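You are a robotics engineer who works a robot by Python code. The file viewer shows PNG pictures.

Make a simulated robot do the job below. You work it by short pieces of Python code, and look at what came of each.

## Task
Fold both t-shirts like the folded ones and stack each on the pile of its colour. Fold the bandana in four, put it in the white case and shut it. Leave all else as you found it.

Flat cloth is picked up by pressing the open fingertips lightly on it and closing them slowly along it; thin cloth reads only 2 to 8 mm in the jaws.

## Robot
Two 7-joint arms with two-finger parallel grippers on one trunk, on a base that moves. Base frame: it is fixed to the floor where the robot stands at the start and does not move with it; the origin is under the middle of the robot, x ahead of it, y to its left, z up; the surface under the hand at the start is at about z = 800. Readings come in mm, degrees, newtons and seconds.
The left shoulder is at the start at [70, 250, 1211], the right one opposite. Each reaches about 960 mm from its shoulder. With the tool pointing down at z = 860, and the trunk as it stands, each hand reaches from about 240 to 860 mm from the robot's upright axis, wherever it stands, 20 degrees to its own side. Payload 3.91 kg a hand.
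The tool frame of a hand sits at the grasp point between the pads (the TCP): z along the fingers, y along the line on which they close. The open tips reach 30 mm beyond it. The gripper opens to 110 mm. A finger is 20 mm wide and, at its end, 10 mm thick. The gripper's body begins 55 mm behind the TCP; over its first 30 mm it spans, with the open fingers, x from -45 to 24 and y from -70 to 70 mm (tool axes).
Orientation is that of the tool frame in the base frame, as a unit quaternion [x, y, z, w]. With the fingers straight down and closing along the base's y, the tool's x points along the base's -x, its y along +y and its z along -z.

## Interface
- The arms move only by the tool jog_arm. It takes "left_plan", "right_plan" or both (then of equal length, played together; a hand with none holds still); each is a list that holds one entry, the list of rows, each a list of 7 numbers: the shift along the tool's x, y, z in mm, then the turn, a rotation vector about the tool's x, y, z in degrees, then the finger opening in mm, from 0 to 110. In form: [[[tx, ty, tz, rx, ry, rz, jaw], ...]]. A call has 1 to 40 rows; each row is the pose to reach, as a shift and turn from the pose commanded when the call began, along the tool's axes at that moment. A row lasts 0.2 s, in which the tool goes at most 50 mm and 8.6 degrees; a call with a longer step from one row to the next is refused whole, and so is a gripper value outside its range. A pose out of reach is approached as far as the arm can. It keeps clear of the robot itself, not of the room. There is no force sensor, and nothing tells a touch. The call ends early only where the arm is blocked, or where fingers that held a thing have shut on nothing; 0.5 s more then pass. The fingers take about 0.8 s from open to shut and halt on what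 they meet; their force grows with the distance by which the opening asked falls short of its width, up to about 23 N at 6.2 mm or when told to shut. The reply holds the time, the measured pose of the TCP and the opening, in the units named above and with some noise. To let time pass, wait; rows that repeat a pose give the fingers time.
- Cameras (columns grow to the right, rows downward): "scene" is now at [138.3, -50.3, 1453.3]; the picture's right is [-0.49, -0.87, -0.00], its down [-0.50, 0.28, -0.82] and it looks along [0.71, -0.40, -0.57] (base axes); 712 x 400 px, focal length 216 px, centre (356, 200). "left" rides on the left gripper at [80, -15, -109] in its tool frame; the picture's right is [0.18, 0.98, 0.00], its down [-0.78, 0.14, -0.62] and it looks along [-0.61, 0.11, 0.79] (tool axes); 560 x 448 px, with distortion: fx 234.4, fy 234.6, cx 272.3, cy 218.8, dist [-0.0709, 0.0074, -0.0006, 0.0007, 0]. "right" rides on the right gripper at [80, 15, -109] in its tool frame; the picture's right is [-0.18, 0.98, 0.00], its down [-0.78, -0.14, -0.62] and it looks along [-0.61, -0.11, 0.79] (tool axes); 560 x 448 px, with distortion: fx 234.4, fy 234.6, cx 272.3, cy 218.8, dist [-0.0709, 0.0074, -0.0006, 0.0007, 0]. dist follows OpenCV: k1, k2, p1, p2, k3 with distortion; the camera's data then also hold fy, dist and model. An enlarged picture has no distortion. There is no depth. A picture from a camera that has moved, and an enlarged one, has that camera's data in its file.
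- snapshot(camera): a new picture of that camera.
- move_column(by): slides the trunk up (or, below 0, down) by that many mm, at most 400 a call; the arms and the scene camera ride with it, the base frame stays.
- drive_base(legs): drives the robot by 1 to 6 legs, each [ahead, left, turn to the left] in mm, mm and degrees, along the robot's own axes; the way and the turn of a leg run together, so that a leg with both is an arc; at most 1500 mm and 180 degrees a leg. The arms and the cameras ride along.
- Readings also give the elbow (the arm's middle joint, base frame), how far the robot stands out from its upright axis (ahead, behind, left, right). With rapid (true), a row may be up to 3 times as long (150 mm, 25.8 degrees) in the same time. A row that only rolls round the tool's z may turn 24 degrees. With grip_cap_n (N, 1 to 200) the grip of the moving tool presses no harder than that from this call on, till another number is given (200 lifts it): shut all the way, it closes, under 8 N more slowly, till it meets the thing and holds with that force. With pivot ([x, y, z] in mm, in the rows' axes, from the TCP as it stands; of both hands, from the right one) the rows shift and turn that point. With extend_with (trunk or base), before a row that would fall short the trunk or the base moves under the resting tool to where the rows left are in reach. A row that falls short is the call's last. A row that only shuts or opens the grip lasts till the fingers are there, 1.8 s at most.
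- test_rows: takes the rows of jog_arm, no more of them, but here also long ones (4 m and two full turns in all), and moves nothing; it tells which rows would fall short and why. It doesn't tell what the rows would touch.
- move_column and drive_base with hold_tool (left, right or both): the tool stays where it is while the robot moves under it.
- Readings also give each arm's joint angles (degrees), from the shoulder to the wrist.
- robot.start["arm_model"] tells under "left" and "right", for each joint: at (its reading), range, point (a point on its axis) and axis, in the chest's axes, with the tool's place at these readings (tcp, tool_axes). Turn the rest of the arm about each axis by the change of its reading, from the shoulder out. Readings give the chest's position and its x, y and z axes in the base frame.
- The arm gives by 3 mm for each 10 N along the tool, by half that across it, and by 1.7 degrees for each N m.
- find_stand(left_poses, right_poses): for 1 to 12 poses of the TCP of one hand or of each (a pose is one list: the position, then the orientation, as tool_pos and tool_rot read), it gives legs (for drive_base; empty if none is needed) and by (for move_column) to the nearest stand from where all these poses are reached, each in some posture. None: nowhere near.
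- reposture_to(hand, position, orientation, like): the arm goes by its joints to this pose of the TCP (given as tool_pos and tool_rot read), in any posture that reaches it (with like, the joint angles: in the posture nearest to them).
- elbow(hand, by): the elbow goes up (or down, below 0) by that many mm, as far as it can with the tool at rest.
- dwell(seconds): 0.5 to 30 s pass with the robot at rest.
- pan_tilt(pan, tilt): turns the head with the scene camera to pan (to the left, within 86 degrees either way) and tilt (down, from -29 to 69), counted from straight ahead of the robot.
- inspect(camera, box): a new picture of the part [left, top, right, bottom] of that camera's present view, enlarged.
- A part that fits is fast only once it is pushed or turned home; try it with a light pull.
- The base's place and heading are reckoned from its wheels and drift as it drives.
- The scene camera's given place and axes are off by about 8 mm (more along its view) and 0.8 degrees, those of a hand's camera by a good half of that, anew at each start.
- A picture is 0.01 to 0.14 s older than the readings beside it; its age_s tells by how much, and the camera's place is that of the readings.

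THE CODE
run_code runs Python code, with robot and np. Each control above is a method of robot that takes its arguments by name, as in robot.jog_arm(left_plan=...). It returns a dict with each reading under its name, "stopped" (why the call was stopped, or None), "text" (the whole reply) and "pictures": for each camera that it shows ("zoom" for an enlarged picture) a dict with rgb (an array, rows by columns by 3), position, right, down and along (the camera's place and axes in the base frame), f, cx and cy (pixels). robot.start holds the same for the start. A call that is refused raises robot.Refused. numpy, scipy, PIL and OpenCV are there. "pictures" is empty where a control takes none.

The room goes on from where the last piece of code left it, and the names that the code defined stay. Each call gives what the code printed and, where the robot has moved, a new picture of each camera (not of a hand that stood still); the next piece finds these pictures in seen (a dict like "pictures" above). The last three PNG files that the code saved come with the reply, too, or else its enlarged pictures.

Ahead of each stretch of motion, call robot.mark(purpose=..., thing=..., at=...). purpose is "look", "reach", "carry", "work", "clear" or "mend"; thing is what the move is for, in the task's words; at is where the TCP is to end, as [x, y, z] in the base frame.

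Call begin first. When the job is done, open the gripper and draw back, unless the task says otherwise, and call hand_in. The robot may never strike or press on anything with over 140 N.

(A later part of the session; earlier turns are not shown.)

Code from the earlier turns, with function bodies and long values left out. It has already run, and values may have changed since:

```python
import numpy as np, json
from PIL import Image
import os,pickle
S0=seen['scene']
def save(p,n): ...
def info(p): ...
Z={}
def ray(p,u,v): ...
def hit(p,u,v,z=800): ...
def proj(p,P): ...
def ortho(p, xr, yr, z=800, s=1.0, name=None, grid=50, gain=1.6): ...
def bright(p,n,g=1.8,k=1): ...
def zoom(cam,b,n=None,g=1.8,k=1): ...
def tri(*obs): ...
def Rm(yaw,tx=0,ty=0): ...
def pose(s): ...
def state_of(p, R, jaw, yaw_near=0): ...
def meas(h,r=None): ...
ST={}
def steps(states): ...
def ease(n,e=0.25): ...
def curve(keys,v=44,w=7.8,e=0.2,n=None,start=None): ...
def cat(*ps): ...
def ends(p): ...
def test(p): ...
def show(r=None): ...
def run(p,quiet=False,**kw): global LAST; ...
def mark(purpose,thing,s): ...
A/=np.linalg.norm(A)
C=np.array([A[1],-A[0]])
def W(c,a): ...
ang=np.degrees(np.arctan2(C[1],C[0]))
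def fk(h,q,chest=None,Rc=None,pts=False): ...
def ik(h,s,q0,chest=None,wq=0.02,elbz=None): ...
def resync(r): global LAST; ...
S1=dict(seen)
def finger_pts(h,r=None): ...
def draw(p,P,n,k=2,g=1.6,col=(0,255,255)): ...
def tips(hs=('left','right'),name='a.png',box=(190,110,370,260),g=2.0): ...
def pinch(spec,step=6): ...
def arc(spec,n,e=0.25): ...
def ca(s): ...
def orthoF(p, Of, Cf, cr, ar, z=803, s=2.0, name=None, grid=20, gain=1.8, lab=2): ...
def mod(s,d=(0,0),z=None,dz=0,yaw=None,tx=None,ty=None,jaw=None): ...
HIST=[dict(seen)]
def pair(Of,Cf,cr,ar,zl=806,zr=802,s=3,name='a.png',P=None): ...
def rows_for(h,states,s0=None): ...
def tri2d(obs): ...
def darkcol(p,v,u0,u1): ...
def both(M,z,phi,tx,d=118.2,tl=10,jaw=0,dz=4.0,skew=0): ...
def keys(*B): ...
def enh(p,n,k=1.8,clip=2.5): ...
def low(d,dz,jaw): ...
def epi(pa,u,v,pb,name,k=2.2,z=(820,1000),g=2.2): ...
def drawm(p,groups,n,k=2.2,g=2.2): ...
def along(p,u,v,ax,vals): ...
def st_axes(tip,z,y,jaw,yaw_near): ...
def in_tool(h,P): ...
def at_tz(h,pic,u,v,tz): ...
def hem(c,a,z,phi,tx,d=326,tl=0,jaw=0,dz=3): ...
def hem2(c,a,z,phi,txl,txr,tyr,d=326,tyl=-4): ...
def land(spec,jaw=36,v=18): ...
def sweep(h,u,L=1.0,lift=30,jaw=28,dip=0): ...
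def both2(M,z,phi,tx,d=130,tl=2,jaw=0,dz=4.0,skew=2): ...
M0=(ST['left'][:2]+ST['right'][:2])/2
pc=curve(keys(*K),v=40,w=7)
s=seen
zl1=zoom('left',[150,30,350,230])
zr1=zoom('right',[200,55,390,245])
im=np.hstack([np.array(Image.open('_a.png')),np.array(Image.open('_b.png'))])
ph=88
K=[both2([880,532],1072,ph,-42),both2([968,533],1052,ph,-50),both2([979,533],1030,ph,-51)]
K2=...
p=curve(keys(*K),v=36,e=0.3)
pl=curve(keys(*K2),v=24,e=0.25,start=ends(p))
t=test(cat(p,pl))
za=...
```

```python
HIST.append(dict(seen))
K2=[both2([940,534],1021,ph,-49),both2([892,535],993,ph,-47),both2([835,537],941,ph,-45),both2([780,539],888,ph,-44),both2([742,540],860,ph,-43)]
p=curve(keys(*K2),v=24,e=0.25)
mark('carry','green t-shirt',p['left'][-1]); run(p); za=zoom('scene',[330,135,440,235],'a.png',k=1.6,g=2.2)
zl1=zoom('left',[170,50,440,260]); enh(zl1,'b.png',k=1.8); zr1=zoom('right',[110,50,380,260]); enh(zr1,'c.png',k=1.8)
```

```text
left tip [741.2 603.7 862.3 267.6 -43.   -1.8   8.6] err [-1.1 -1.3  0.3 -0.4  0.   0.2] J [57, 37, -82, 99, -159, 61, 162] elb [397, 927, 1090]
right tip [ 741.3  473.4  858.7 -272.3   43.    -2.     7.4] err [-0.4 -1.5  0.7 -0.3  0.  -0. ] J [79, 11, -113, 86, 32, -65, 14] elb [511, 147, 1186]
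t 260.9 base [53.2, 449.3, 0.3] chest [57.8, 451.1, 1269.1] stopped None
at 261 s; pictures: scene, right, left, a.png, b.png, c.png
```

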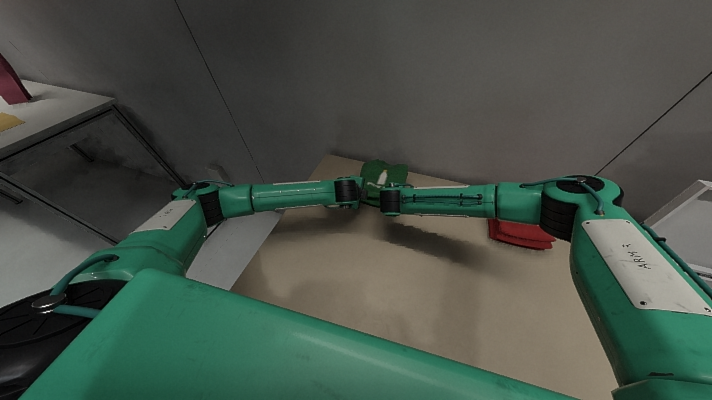

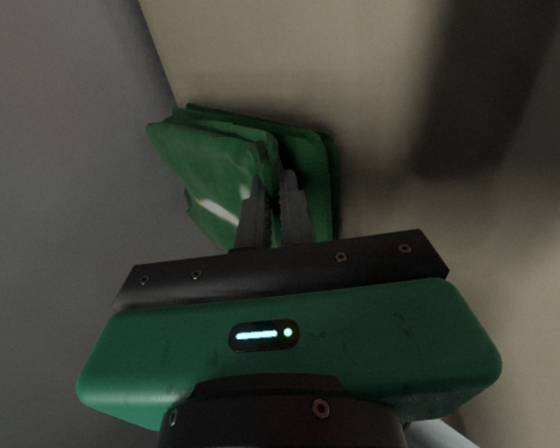

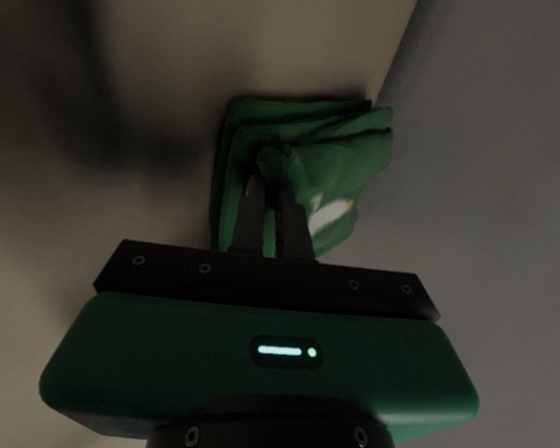

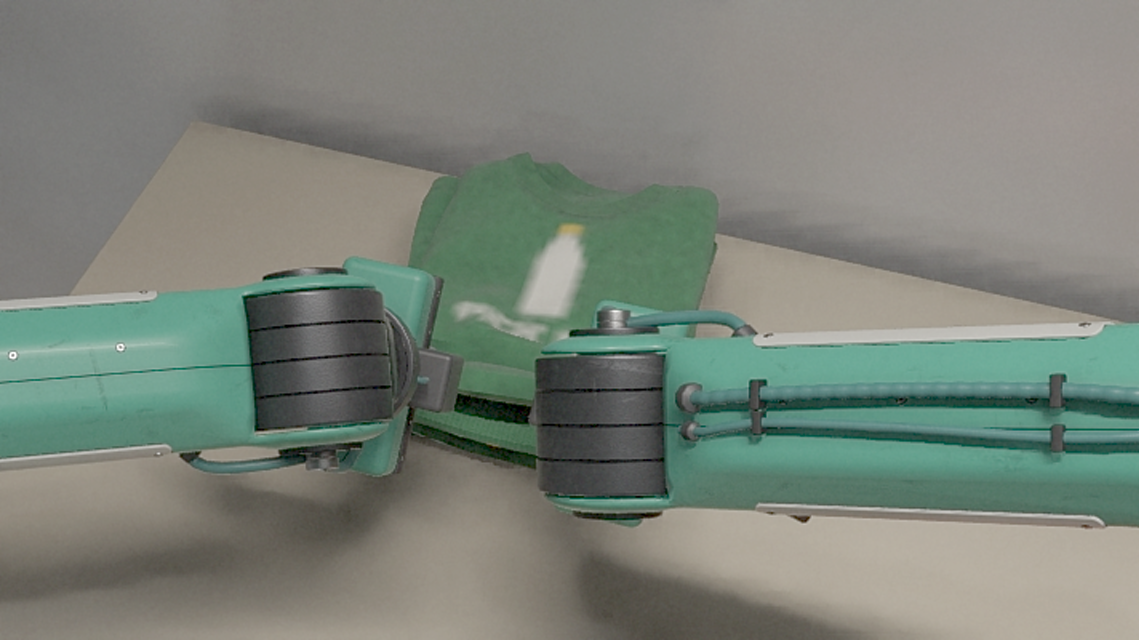

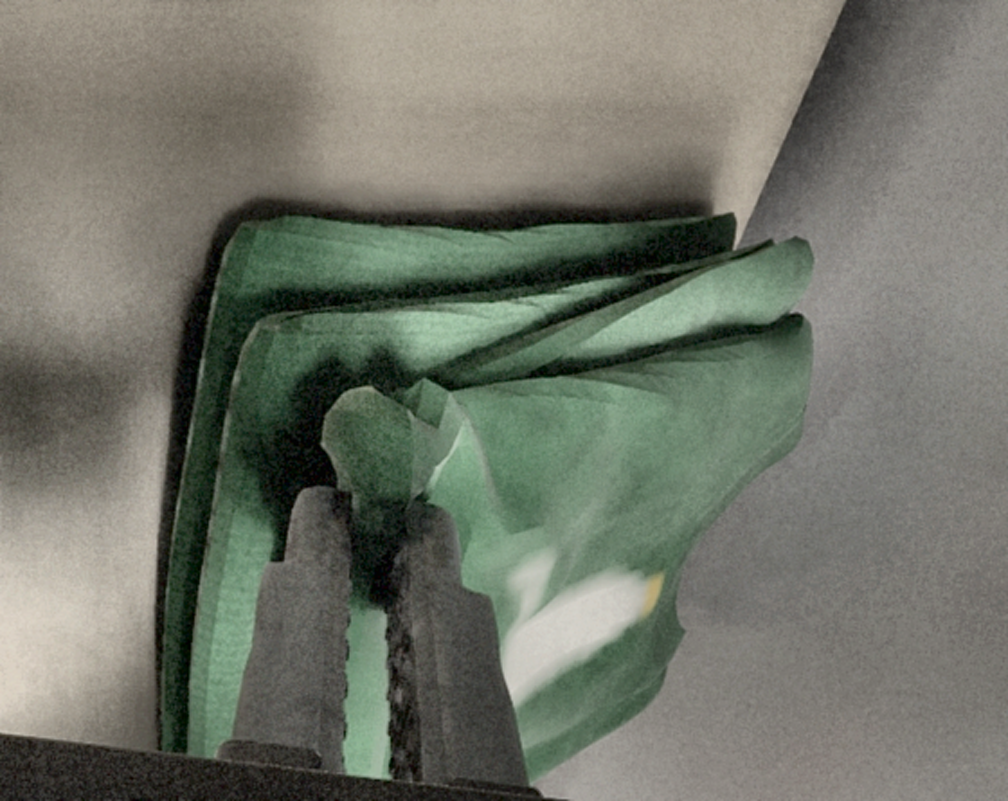

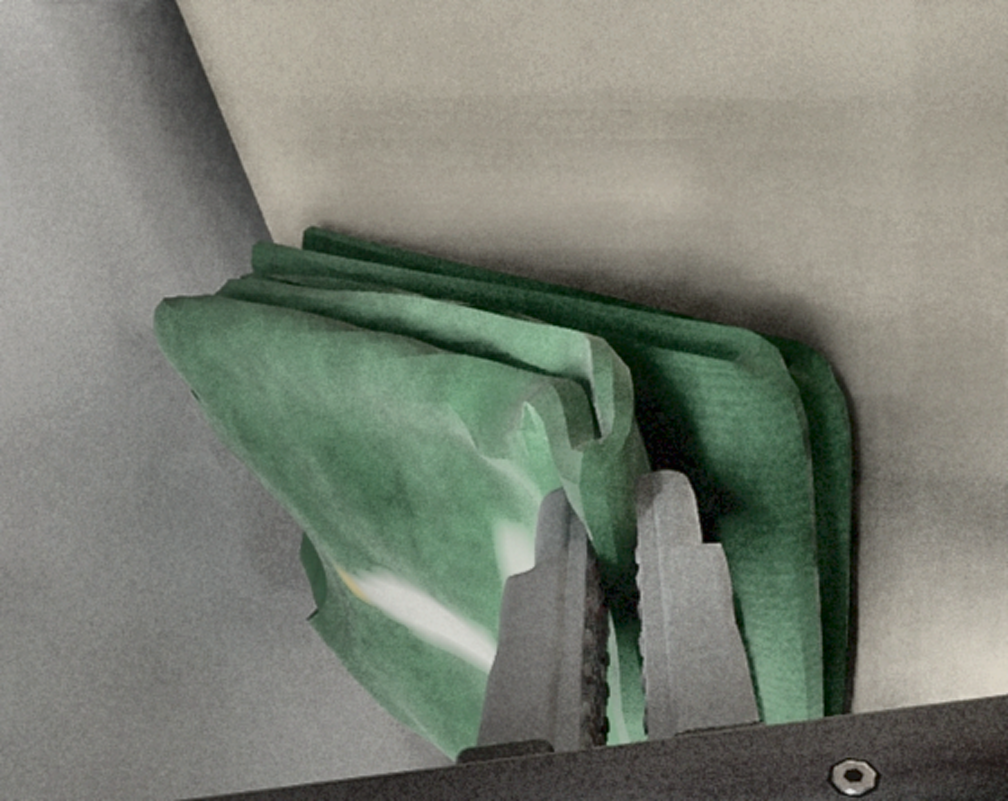

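```python
HIST.append(dict(seen))
print('cap new',tri((za,571/1.6,230/1.6),(zl1,652/1.8,594/1.8),(zr1,348/1.8,582/1.8)))
prev=HIST[-2]
print('cap old',tri((prev['scene'],382,176.5),(prev['left'],45,182.5),(prev['right'],498,189.5)), tri((prev['left'],45,182.5),(prev['right'],498,189.5)))
print('cap new hands',tri((zl1,652/1.8,594/1.8),(zr1,348/1.8,582/1.8)))
print('pile front L',hit(zl1,255/1.8,322/1.8,840),'front R',hit(zr1,780/1.8,352/1.8,836))
```

```text
cap new (array([883.2, 531. , 861.6]), [3.1, 5.2, 3.8])
cap old (array([878.3, 538.9, 830.7]), [4.8, 3.9, 2.7]) (array([879.1, 536.2, 833.8]), [1.5, 1.5])
cap new hands (array([885.6, 529.6, 861.8]), [4.1, 4.1])
pile front L [726.  638.9 840. ] front R [712.5 442.3 836. ]
at 261 s; pictures: none, as the robot has not moved
```

```python
K=[both2([737,543],859,ph,-42.5),both2([732,545],858,ph,-42)]
R_=[both2([729,545],859,ph,-41,jaw=17),both2([722,545],861,ph,-38,jaw=25),both2([708,545],863,ph,-33,jaw=27,d=134),both2([688,545],867,ph,-27,jaw=29,d=142),both2([664,545],880,ph,-20,jaw=32,d=165),both2([644,545],903,ph,-13,jaw=36,d=195),both2([628,543],930,ph,-7,jaw=40,d=230),both2([620,542],948,ph,-3,jaw=40,d=255)]
p={h:np.array([b[h] for b in K+R_]) for h in('left','right')}; t=test(p)
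if 'every row' in t['text']:
    mark('carry','green t-shirt',K[-1]['right']); run({h:p[h][:2] for h in p},quiet=True)
    mark('clear','green t-shirt',R_[-1]['right']); run({h:p[h][2:] for h in p}); za=zoom('scene',[330,135,440,235],'a.png',k=1.6,g=2.2)
    enh(zoom('left',[260,80,460,260]),'b.png',k=1.6); enh(zoom('right',[90,80,290,260]),'c.png',k=1.6)
```

```text
10 rows: every row is in reach
left tip [622.  667.8 950.6 267.8  -3.4  -1.8  39.8] err [-0.4 -1.7  0.6 -0.2 -0.4  0.2] J [68, 46, -76, 106, -107, 89, 146] elb [391, 977, 1164]
right tip [ 617.4  412.5  946.1 -272.1    3.1   -1.9   40.6] err [-0.2 -2.   0.1 -0.1  0.1  0.1] J [88, 24, -102, 100, 83, -75, -11] elb [497, 58, 1251]
t 264.9 base [53.2, 449.3, 0.3] chest [57.5, 450.9, 1267.2] stopped None
at 265 s; pictures: scene, right, left, a.png, b.png, c.png
```

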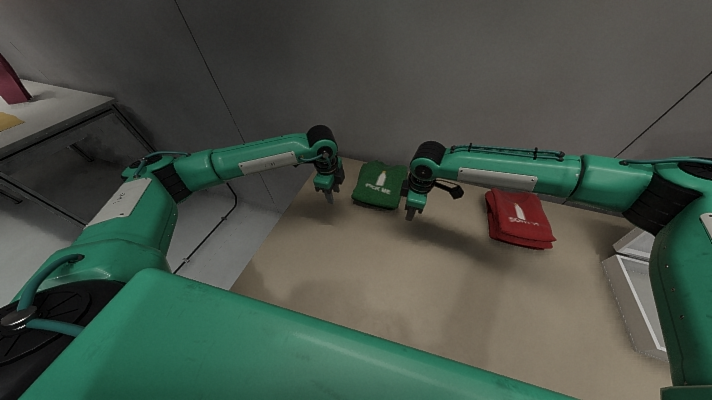

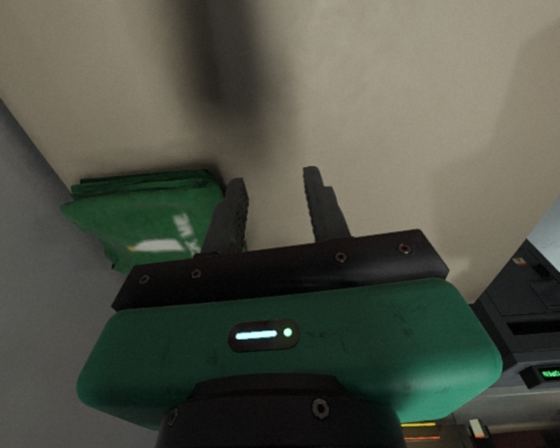

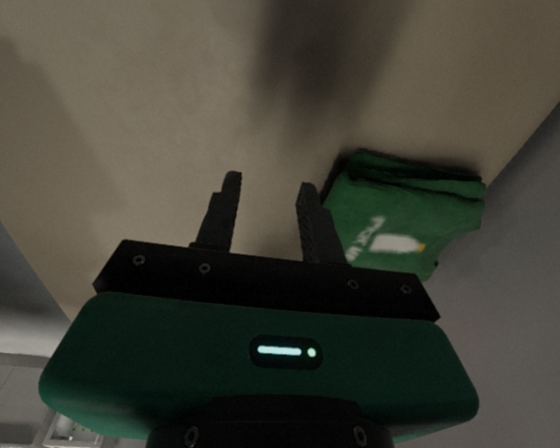

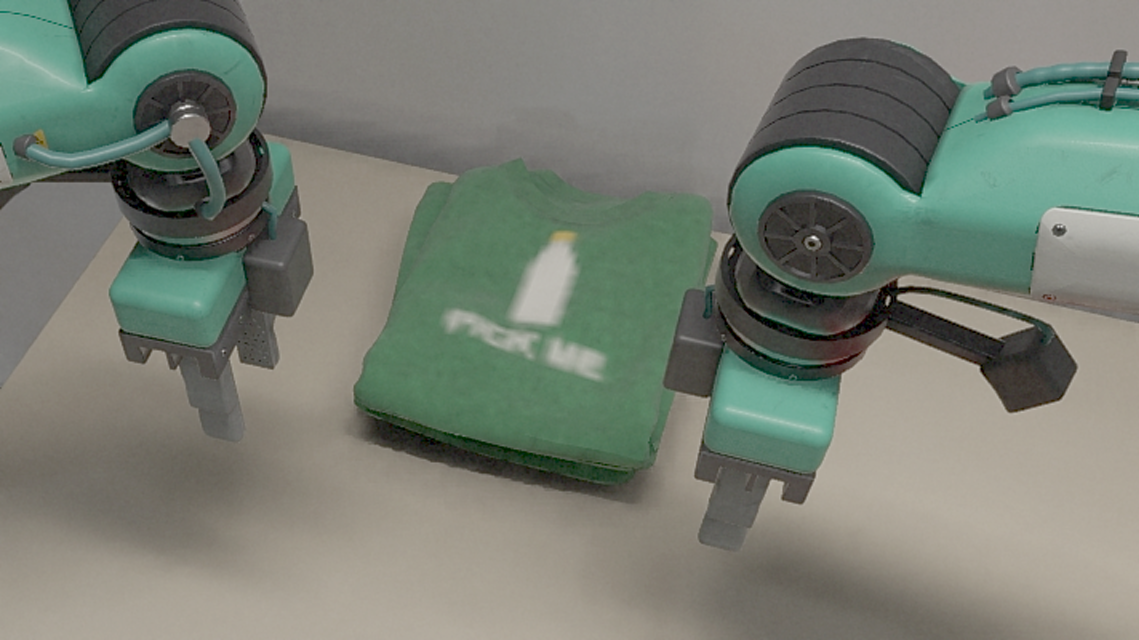

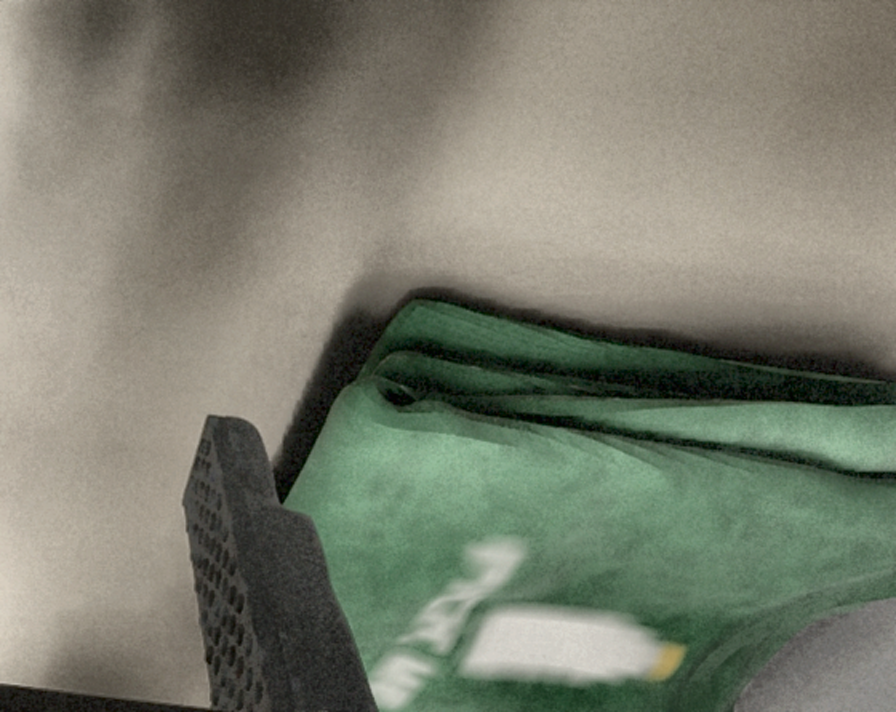

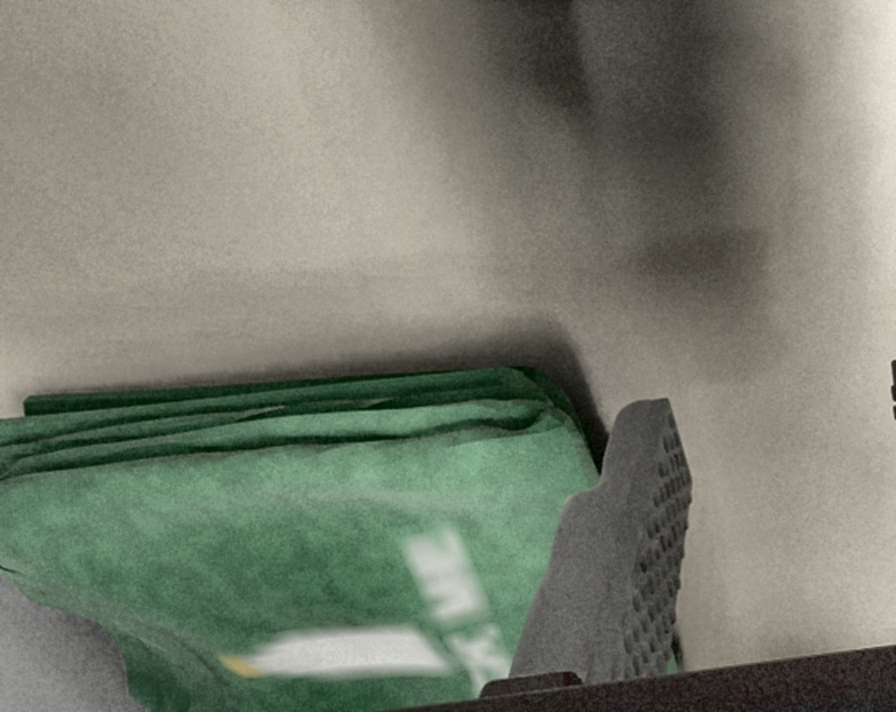

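```python
show()
print(seen.keys())
```

```text
left tip [622.  667.8 950.6 267.8  -3.4  -1.8  39.8] err [-0.4 -1.7  0.6 -0.2 -0.4  0.2] J [68, 46, -76, 106, -107, 89, 146] elb [391, 977, 1164]
right tip [ 617.4  412.5  946.1 -272.1    3.1   -1.9   40.6] err [-0.2 -2.   0.1 -0.1  0.1  0.1] J [88, 24, -102, 100, 83, -75, -11] elb [497, 58, 1251]
t 264.9 base [53.2, 449.3, 0.3] chest [57.5, 450.9, 1267.2] stopped None
dict_keys(['scene', 'right', 'left'])
at 265 s; pictures: none, as the robot has not moved
```

```python
p=robot.snapshot(camera='scene')['pictures']['scene']
bright(p,'s.png',1.8,2)
print(p['position'])
print(type(S0),type(HIST),len(HIST), Z.keys())
p0=S0['scene'] if 'scene' in S0 else S0
bright(p0,'s0.png',1.8,2)
bright(Z['case'],'zc.png',1.8,1.5)
```

```text
[ 189.2  473.2 1486. ]
<class 'dict'> <class 'list'> 33 dict_keys(['red', 'piles', 'green', 'rp', 'gp', 'rpl', 'case'])
at 265 s; pictures: s.png, s0.png, zc.png
```

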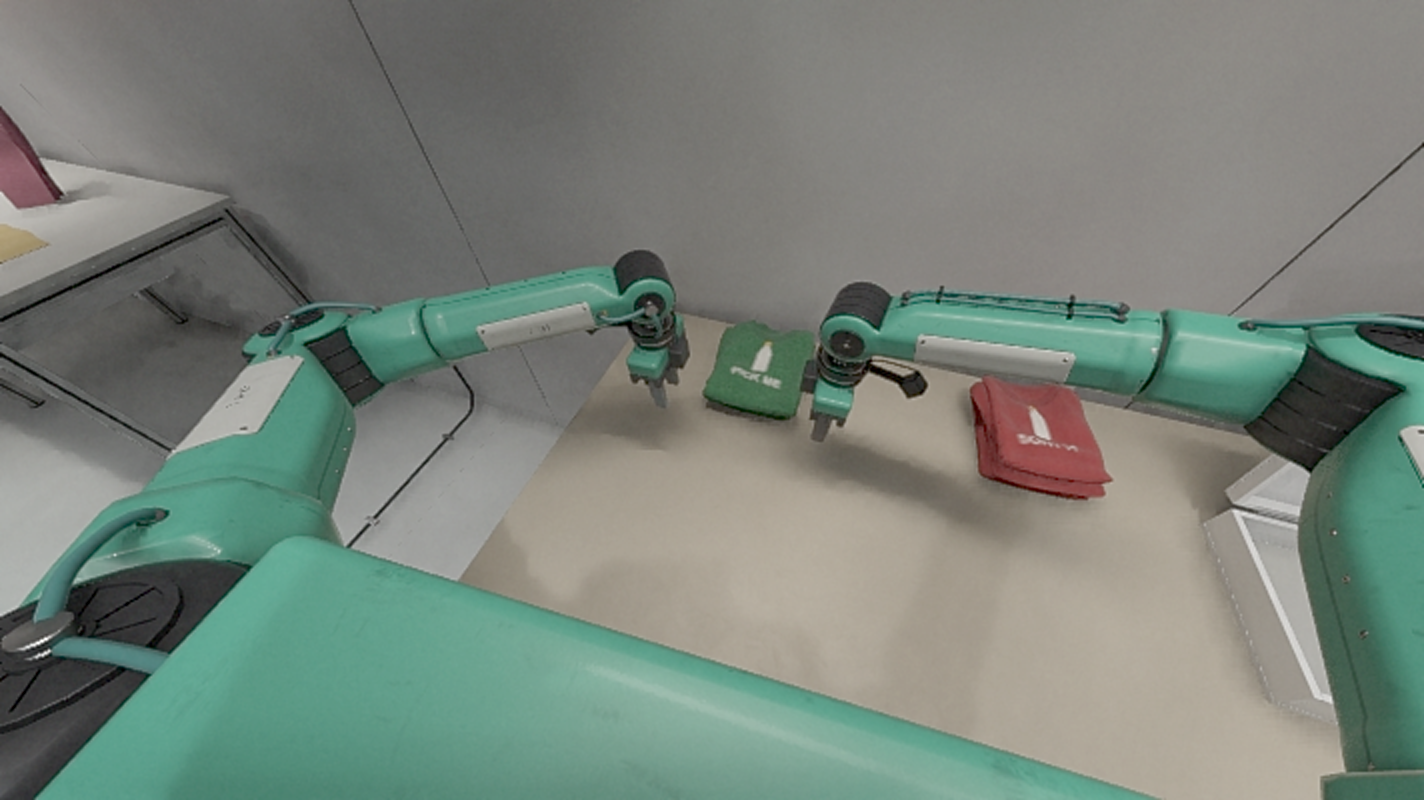

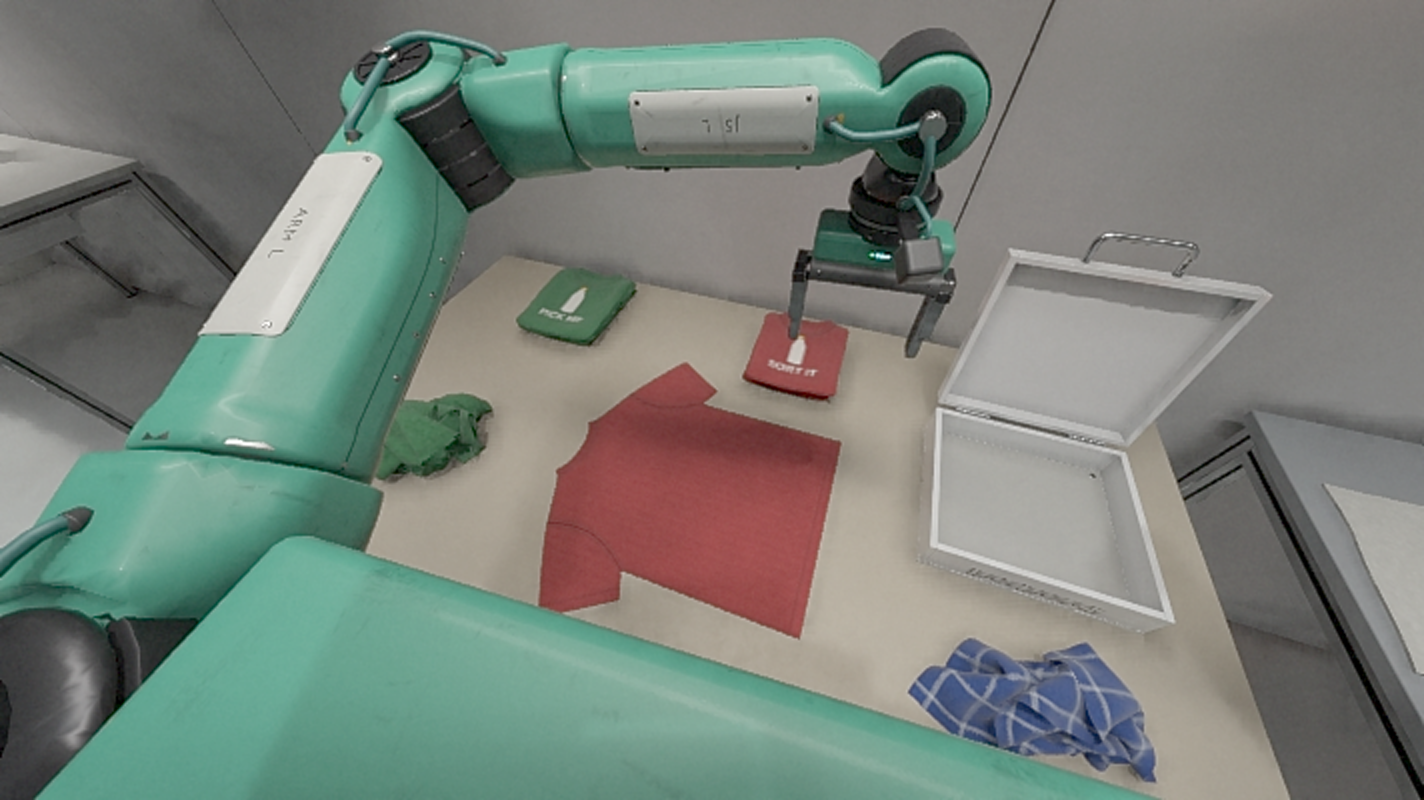

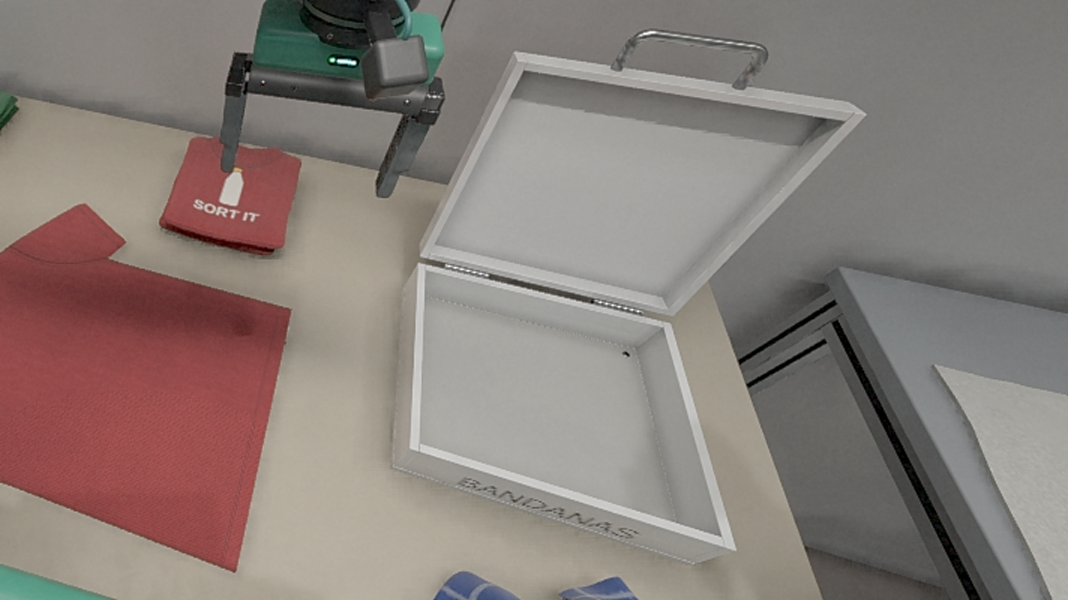

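```python
B=np.array([300,-330,815.])
for i,H in enumerate(HIST):
    if isinstance(H,dict):
        for k,p in H.items():
            if isinstance(p,dict) and 'rgb' in p:
                uv=proj(p,B); d=(B-p['position'])@p['along']
                h,w=p['rgb'].shape[:2]
                if d>0 and 0<uv[0]<w and 0<uv[1]<h: print(i,k,np.round(uv),round(np.linalg.norm(B-p['position'])))
for nm,S in(('S0',S0),('S1',S1)):
    for k,p in S.items():
        uv=proj(p,B); print(nm,k,np.round(uv),round(np.linalg.norm(B-p['position'])))
ortho(p0,(180,460),(-520,-140),810,3.0,'o.png',50,1.8);
```

```text
0 scene [503. 346.] 778
0 right [223. 338.] 435
1 scene [567. 370.] 849
1 left [446. 309.] 440
2 scene [568. 371.] 850
2 right [ 14. 130.] 587
2 left [451. 229.] 646
3 scene [568. 371.] 851
4 scene [568. 371.] 850
4 left [507. 312.] 684
5 scene [567. 370.] 849
6 scene [568. 371.] 848
7 scene [567. 371.] 850
8 scene [567. 370.] 849
9 scene [568. 371.] 848
9 right [116. 361.] 489
9 left [102. 308.] 655
10 right [167. 422.] 662
10 left [128. 337.] 859
11 left [229. 125.] 1258
12 left [229. 125.] 1258
14 left [214. 146.] 1155
15 left [158. 137.] 1192
16 left [235. 213.] 1104
17 scene [561. 365.] 844
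17 left [458. 213.] 1059
18 scene [560. 365.] 842
18 right [ 94. 174.] 380
18 left [356. 291.] 550
19 scene [560. 365.] 841
19 right [ 61. 214.] 310
20 scene [561. 365.] 842
21 scene [561. 365.] 842
22 scene [560. 365.] 843
23 scene [560. 365.] 843
24 scene [561. 365.] 842
25 scene [561. 365.] 842
25 left [551. 323.] 676
26 scene [561. 365.] 844
26 left [470. 225.] 807
27 scene [561. 365.] 845
28 scene [561. 365.] 843
28 left [499. 321.] 693
29 scene [560. 365.] 843
30 left [ 98. 387.] 1130
Traceback (most recent call last):
  File "code107", line 11, in <module>
    uv=proj(p,B); print(nm,k,np.round(uv),round(np.linalg.norm(B-p['position'])))
  File "code3", line 13, in proj
    P=np.asarray(P,float)-p['position']
                          ~^^^^^^^^^^^^
IndexError: only integers, slices (`:`), ellipsis (`...`), numpy.newaxis (`None`) and integer or boolean arrays are valid indices
at 265 s; pictures: none, as the robot has not moved
```

```python
ims=[]
for i,k in((0,'scene'),(0,'right'),(1,'left'),(19,'right'),(18,'right'),(9,'right')):
    ortho(HIST[i][k],(180,440),(-520,-150),810,1.8,'o.png',50,1.8); ims.append(np.array(Image.open('o.png')))
Image.fromarray(np.vstack([np.hstack(ims[0:2]),np.hstack(ims[2:4]),np.hstack(ims[4:6])])).save('o.png')
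bright(HIST[0]['right'],'a.png',1.8,2)
bright(HIST[1]['left'],'b.png',1.8,2)
```

```text
at 265 s; pictures: o.png, a.png, b.png
```

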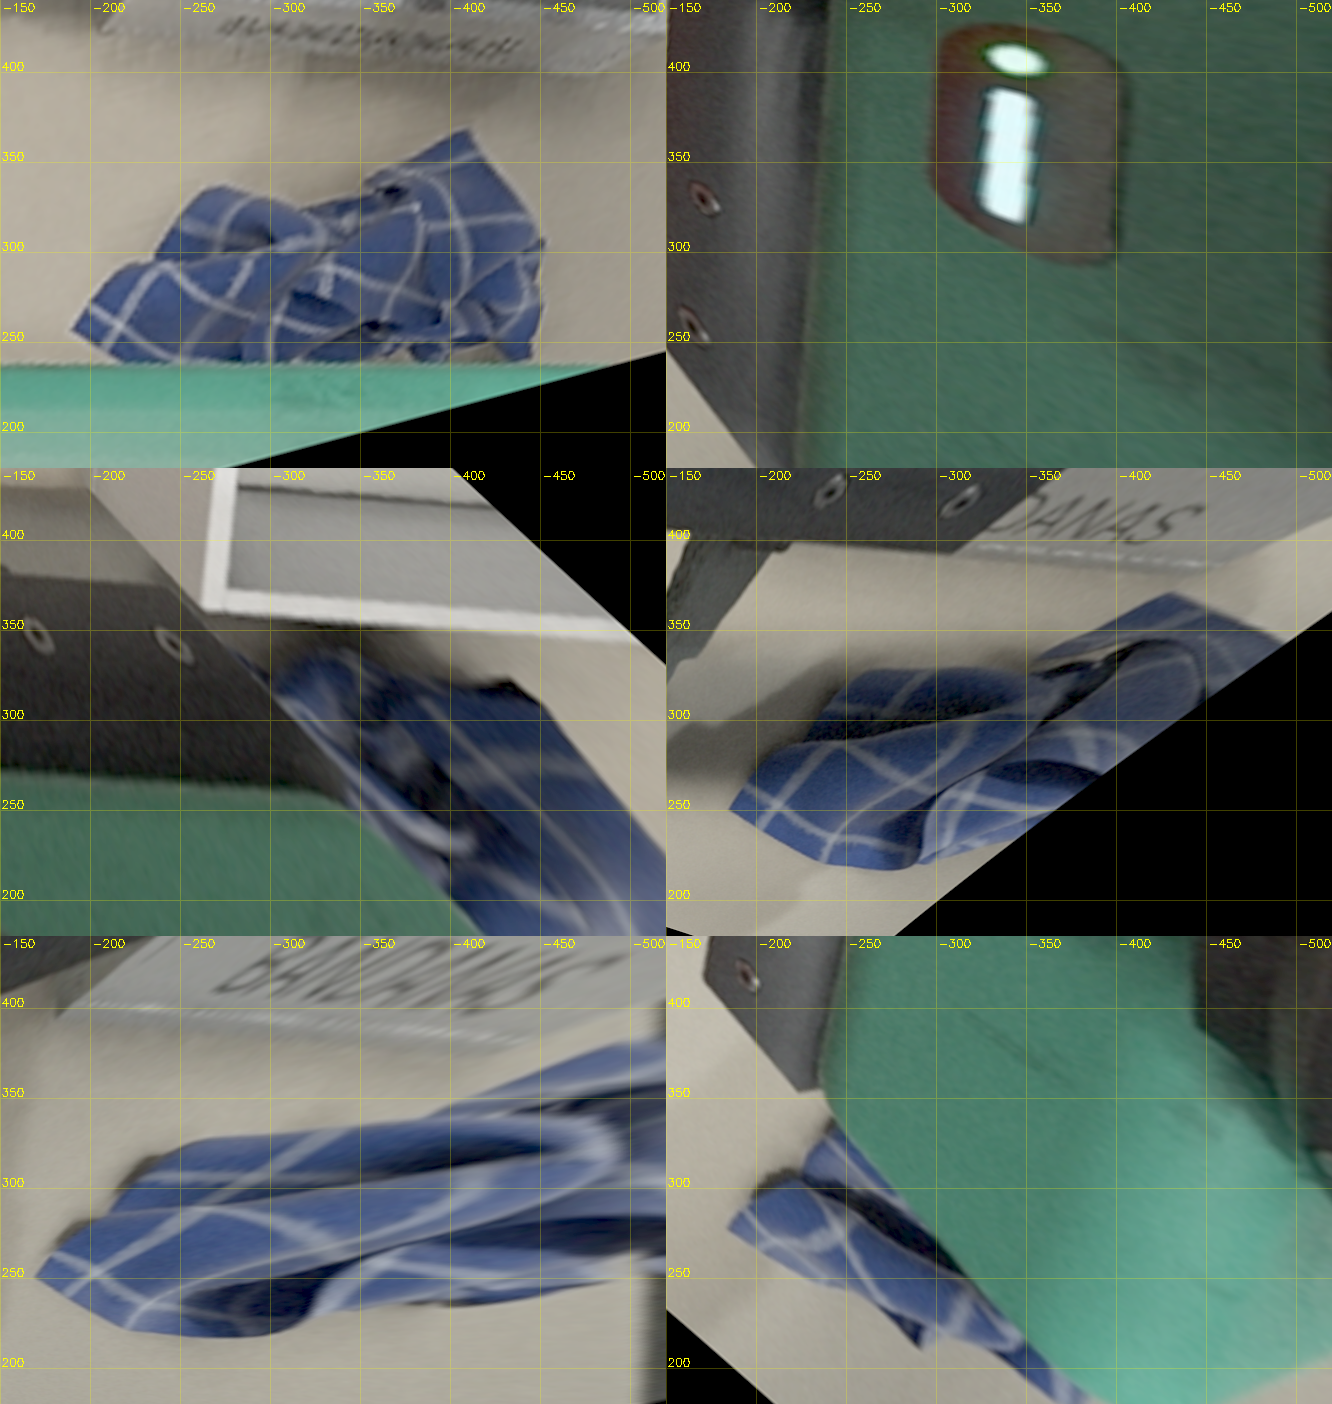

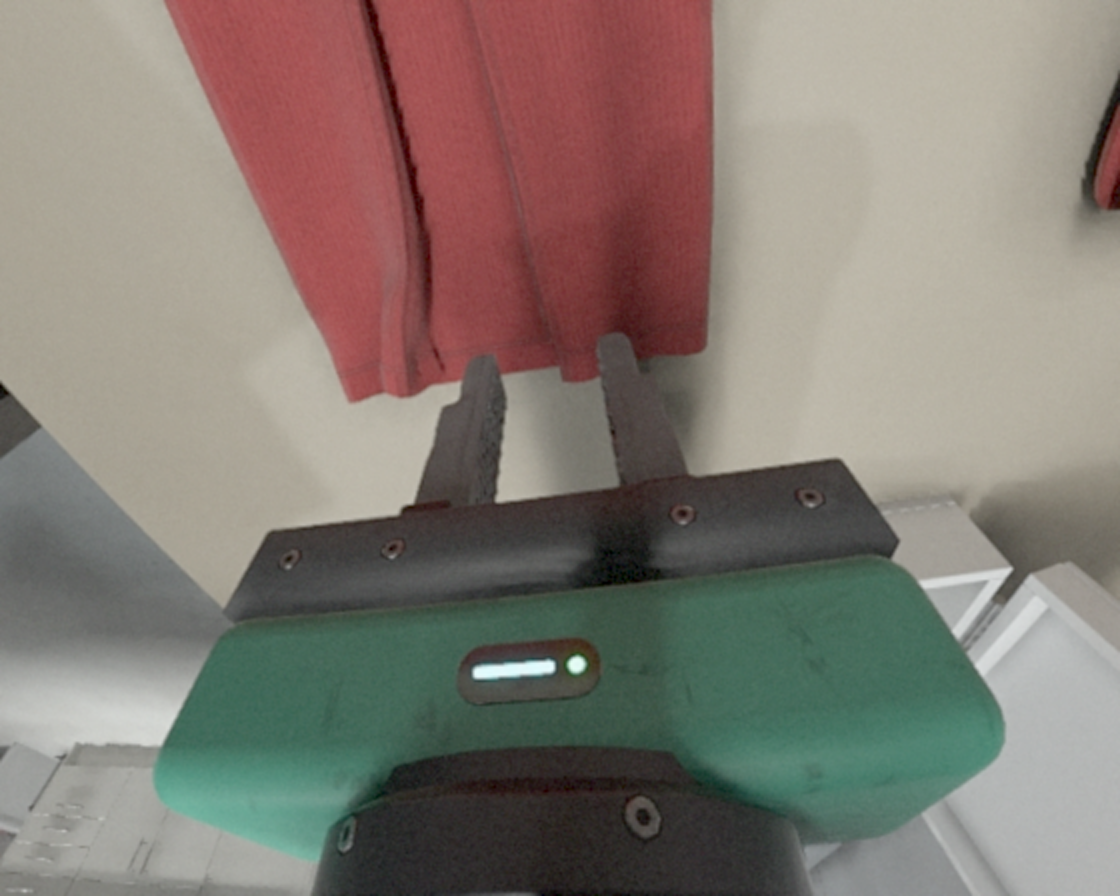

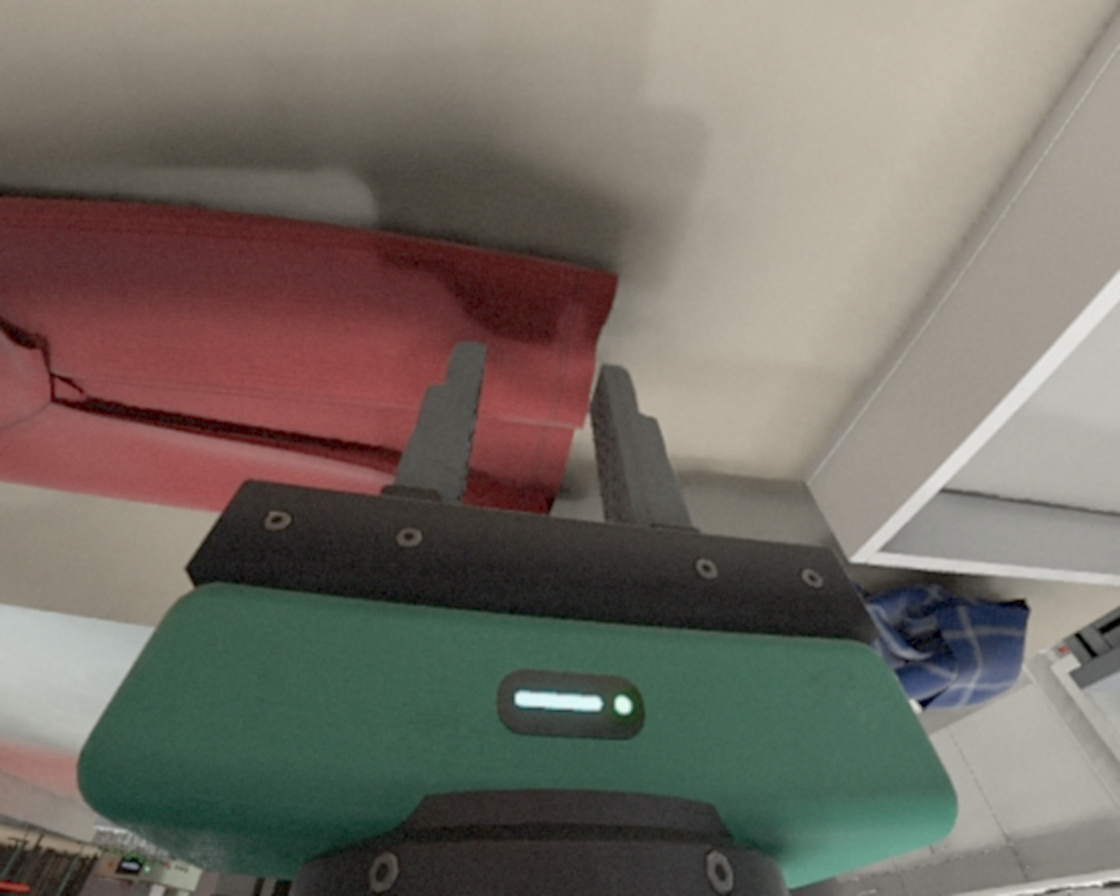

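```python
robot.mark(purpose='reach',thing='bandana',at=[522,48,980])
r=robot.drive_base(legs=[[-103,-620,0]]); resync(r)
robot.mark(purpose='look',thing='bandana',at=[522,48,980])
r=robot.pan_tilt(pan=-12,tilt=58); resync(r); show()
p=robot.snapshot(camera='scene')['pictures']['scene']; bright(p,'s.png',1.8,2)
uv=proj(p,np.array([300,-325,815.])); print(uv)
zb=zoom('scene',[uv[0]-62,uv[1]-40,uv[0]+62,uv[1]+40],'z.png',1.8,2)
```

```text
left tip [520.   63.3 950.3 268.2  -3.4  -1.8  39.8] err [0. 0. 0. 0. 0. 0.] J [68, 46, -76, 106, -107, 89, 145] elb [287, 371, 1164]
right tip [ 516.4 -192.1  946.  -271.8    3.1   -1.9   40.6] err [0. 0. 0. 0. 0. 0.] J [88, 24, -102, 100, 83, -75, -10] elb [399, -547, 1251]
t 269.9 base [-48.0, -158.0, 0.8] chest [-43.8, -157.3, 1267.4] stopped None
[389.2 242.8]
at 270 s; pictures: scene, right, left, s.png, z.png
```

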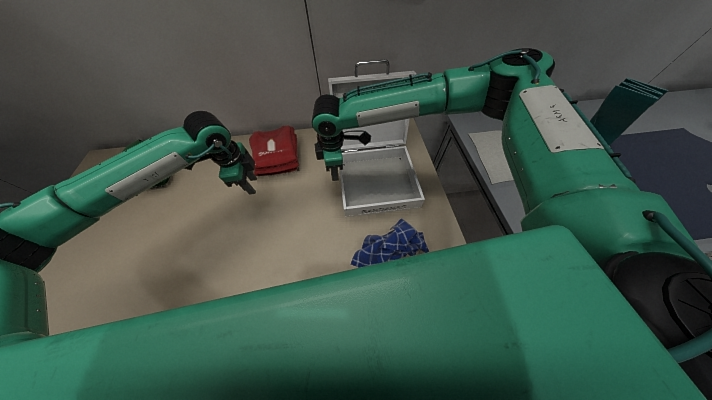

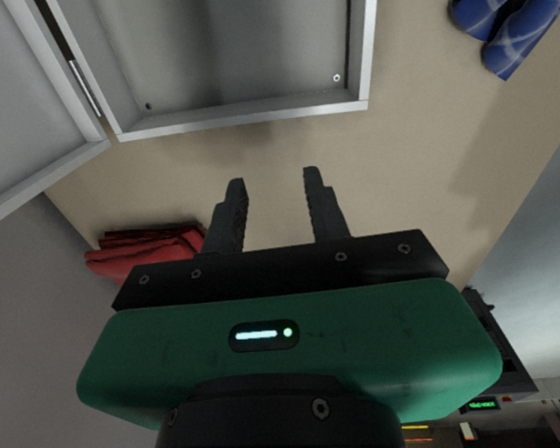

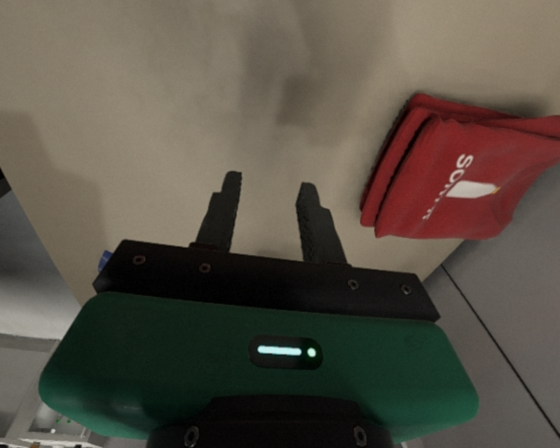

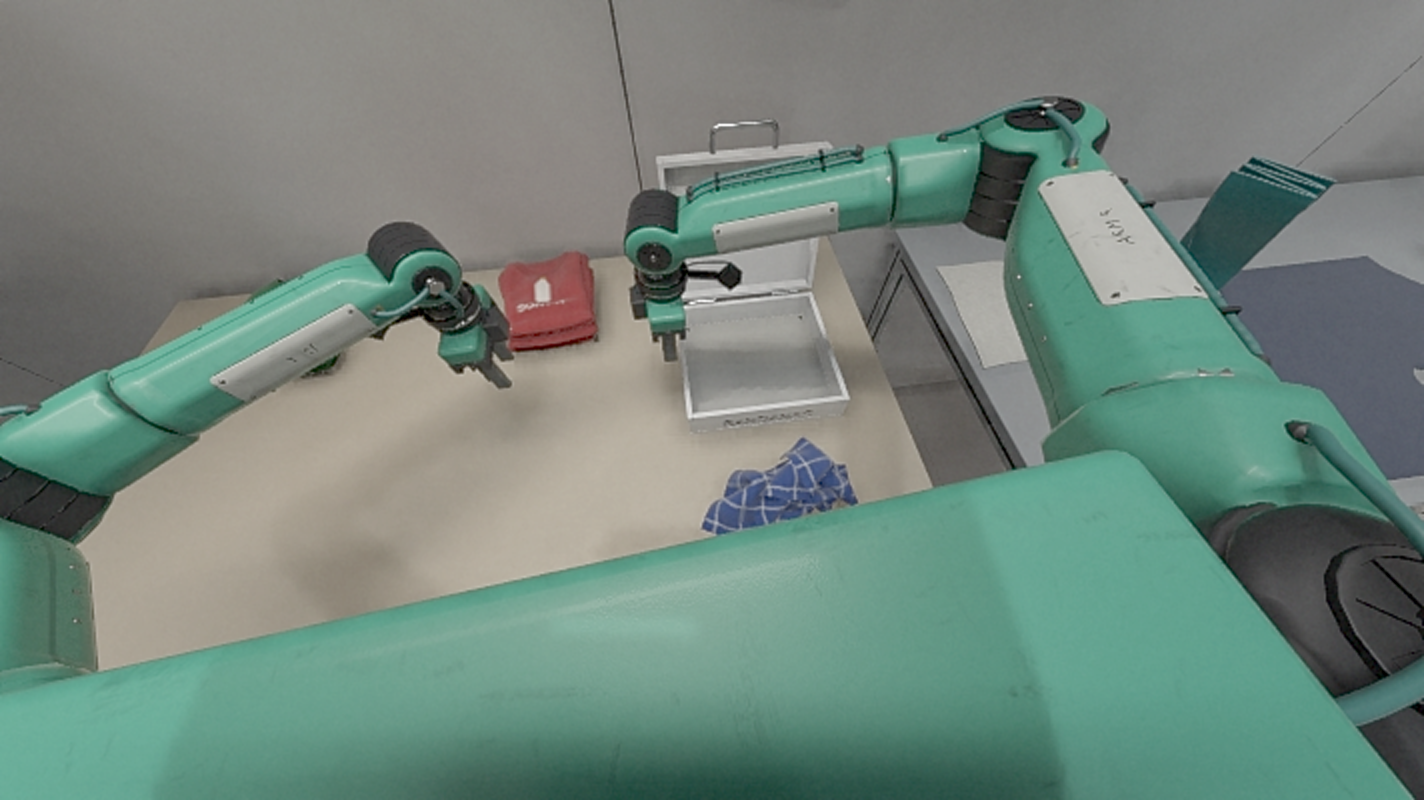

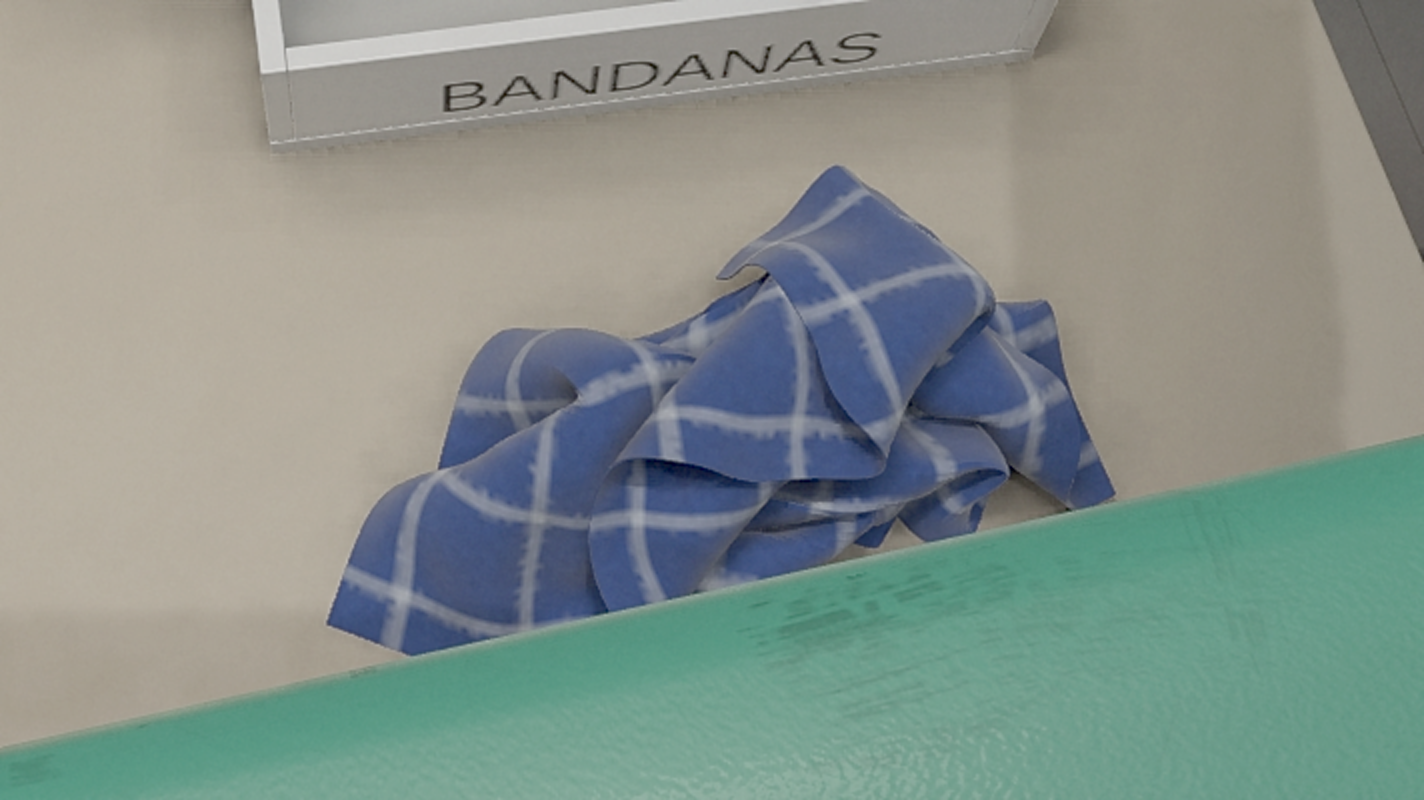

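```python
PS=p
c=proj(p,hit(zb,400,170,830)); print(c)
z1=zoom('scene',[c[0]-30,c[1]-17,c[0]+30,c[1]+27],'z1.png',1.8,1.8)
z2=zoom('right',[420,0,560,110],'z2.png',1.8,2)
print(hit(zb,165,312.5,803),[np.round(hit(zb,359,138,z)) for z in(830,850,870)])
print('case FL bottom',hit(zb,135,74,800),'FR bottom',hit(zb,516,28,800))
print('old case', hit(p0,460,279.5,800),hit(p0,572,315.5,800))
ortho(zb,(200,440),(-520,-150),810,3.5,'o.png',50,1.8);
```

```text
[397.8 236. ]
[ 259.7 -192.1  803. ] [array([ 338., -335.,  830.]), array([ 330., -330.,  850.]), array([ 322., -325.,  870.])]
case FL bottom [ 427.8 -202.2  800. ] FR bottom [ 410.5 -477.5  800. ]
old case [ 429.4 -213.4  800. ] [ 406.3 -492.9  800. ]
at 270 s; pictures: z1.png, z2.png, o.png
```

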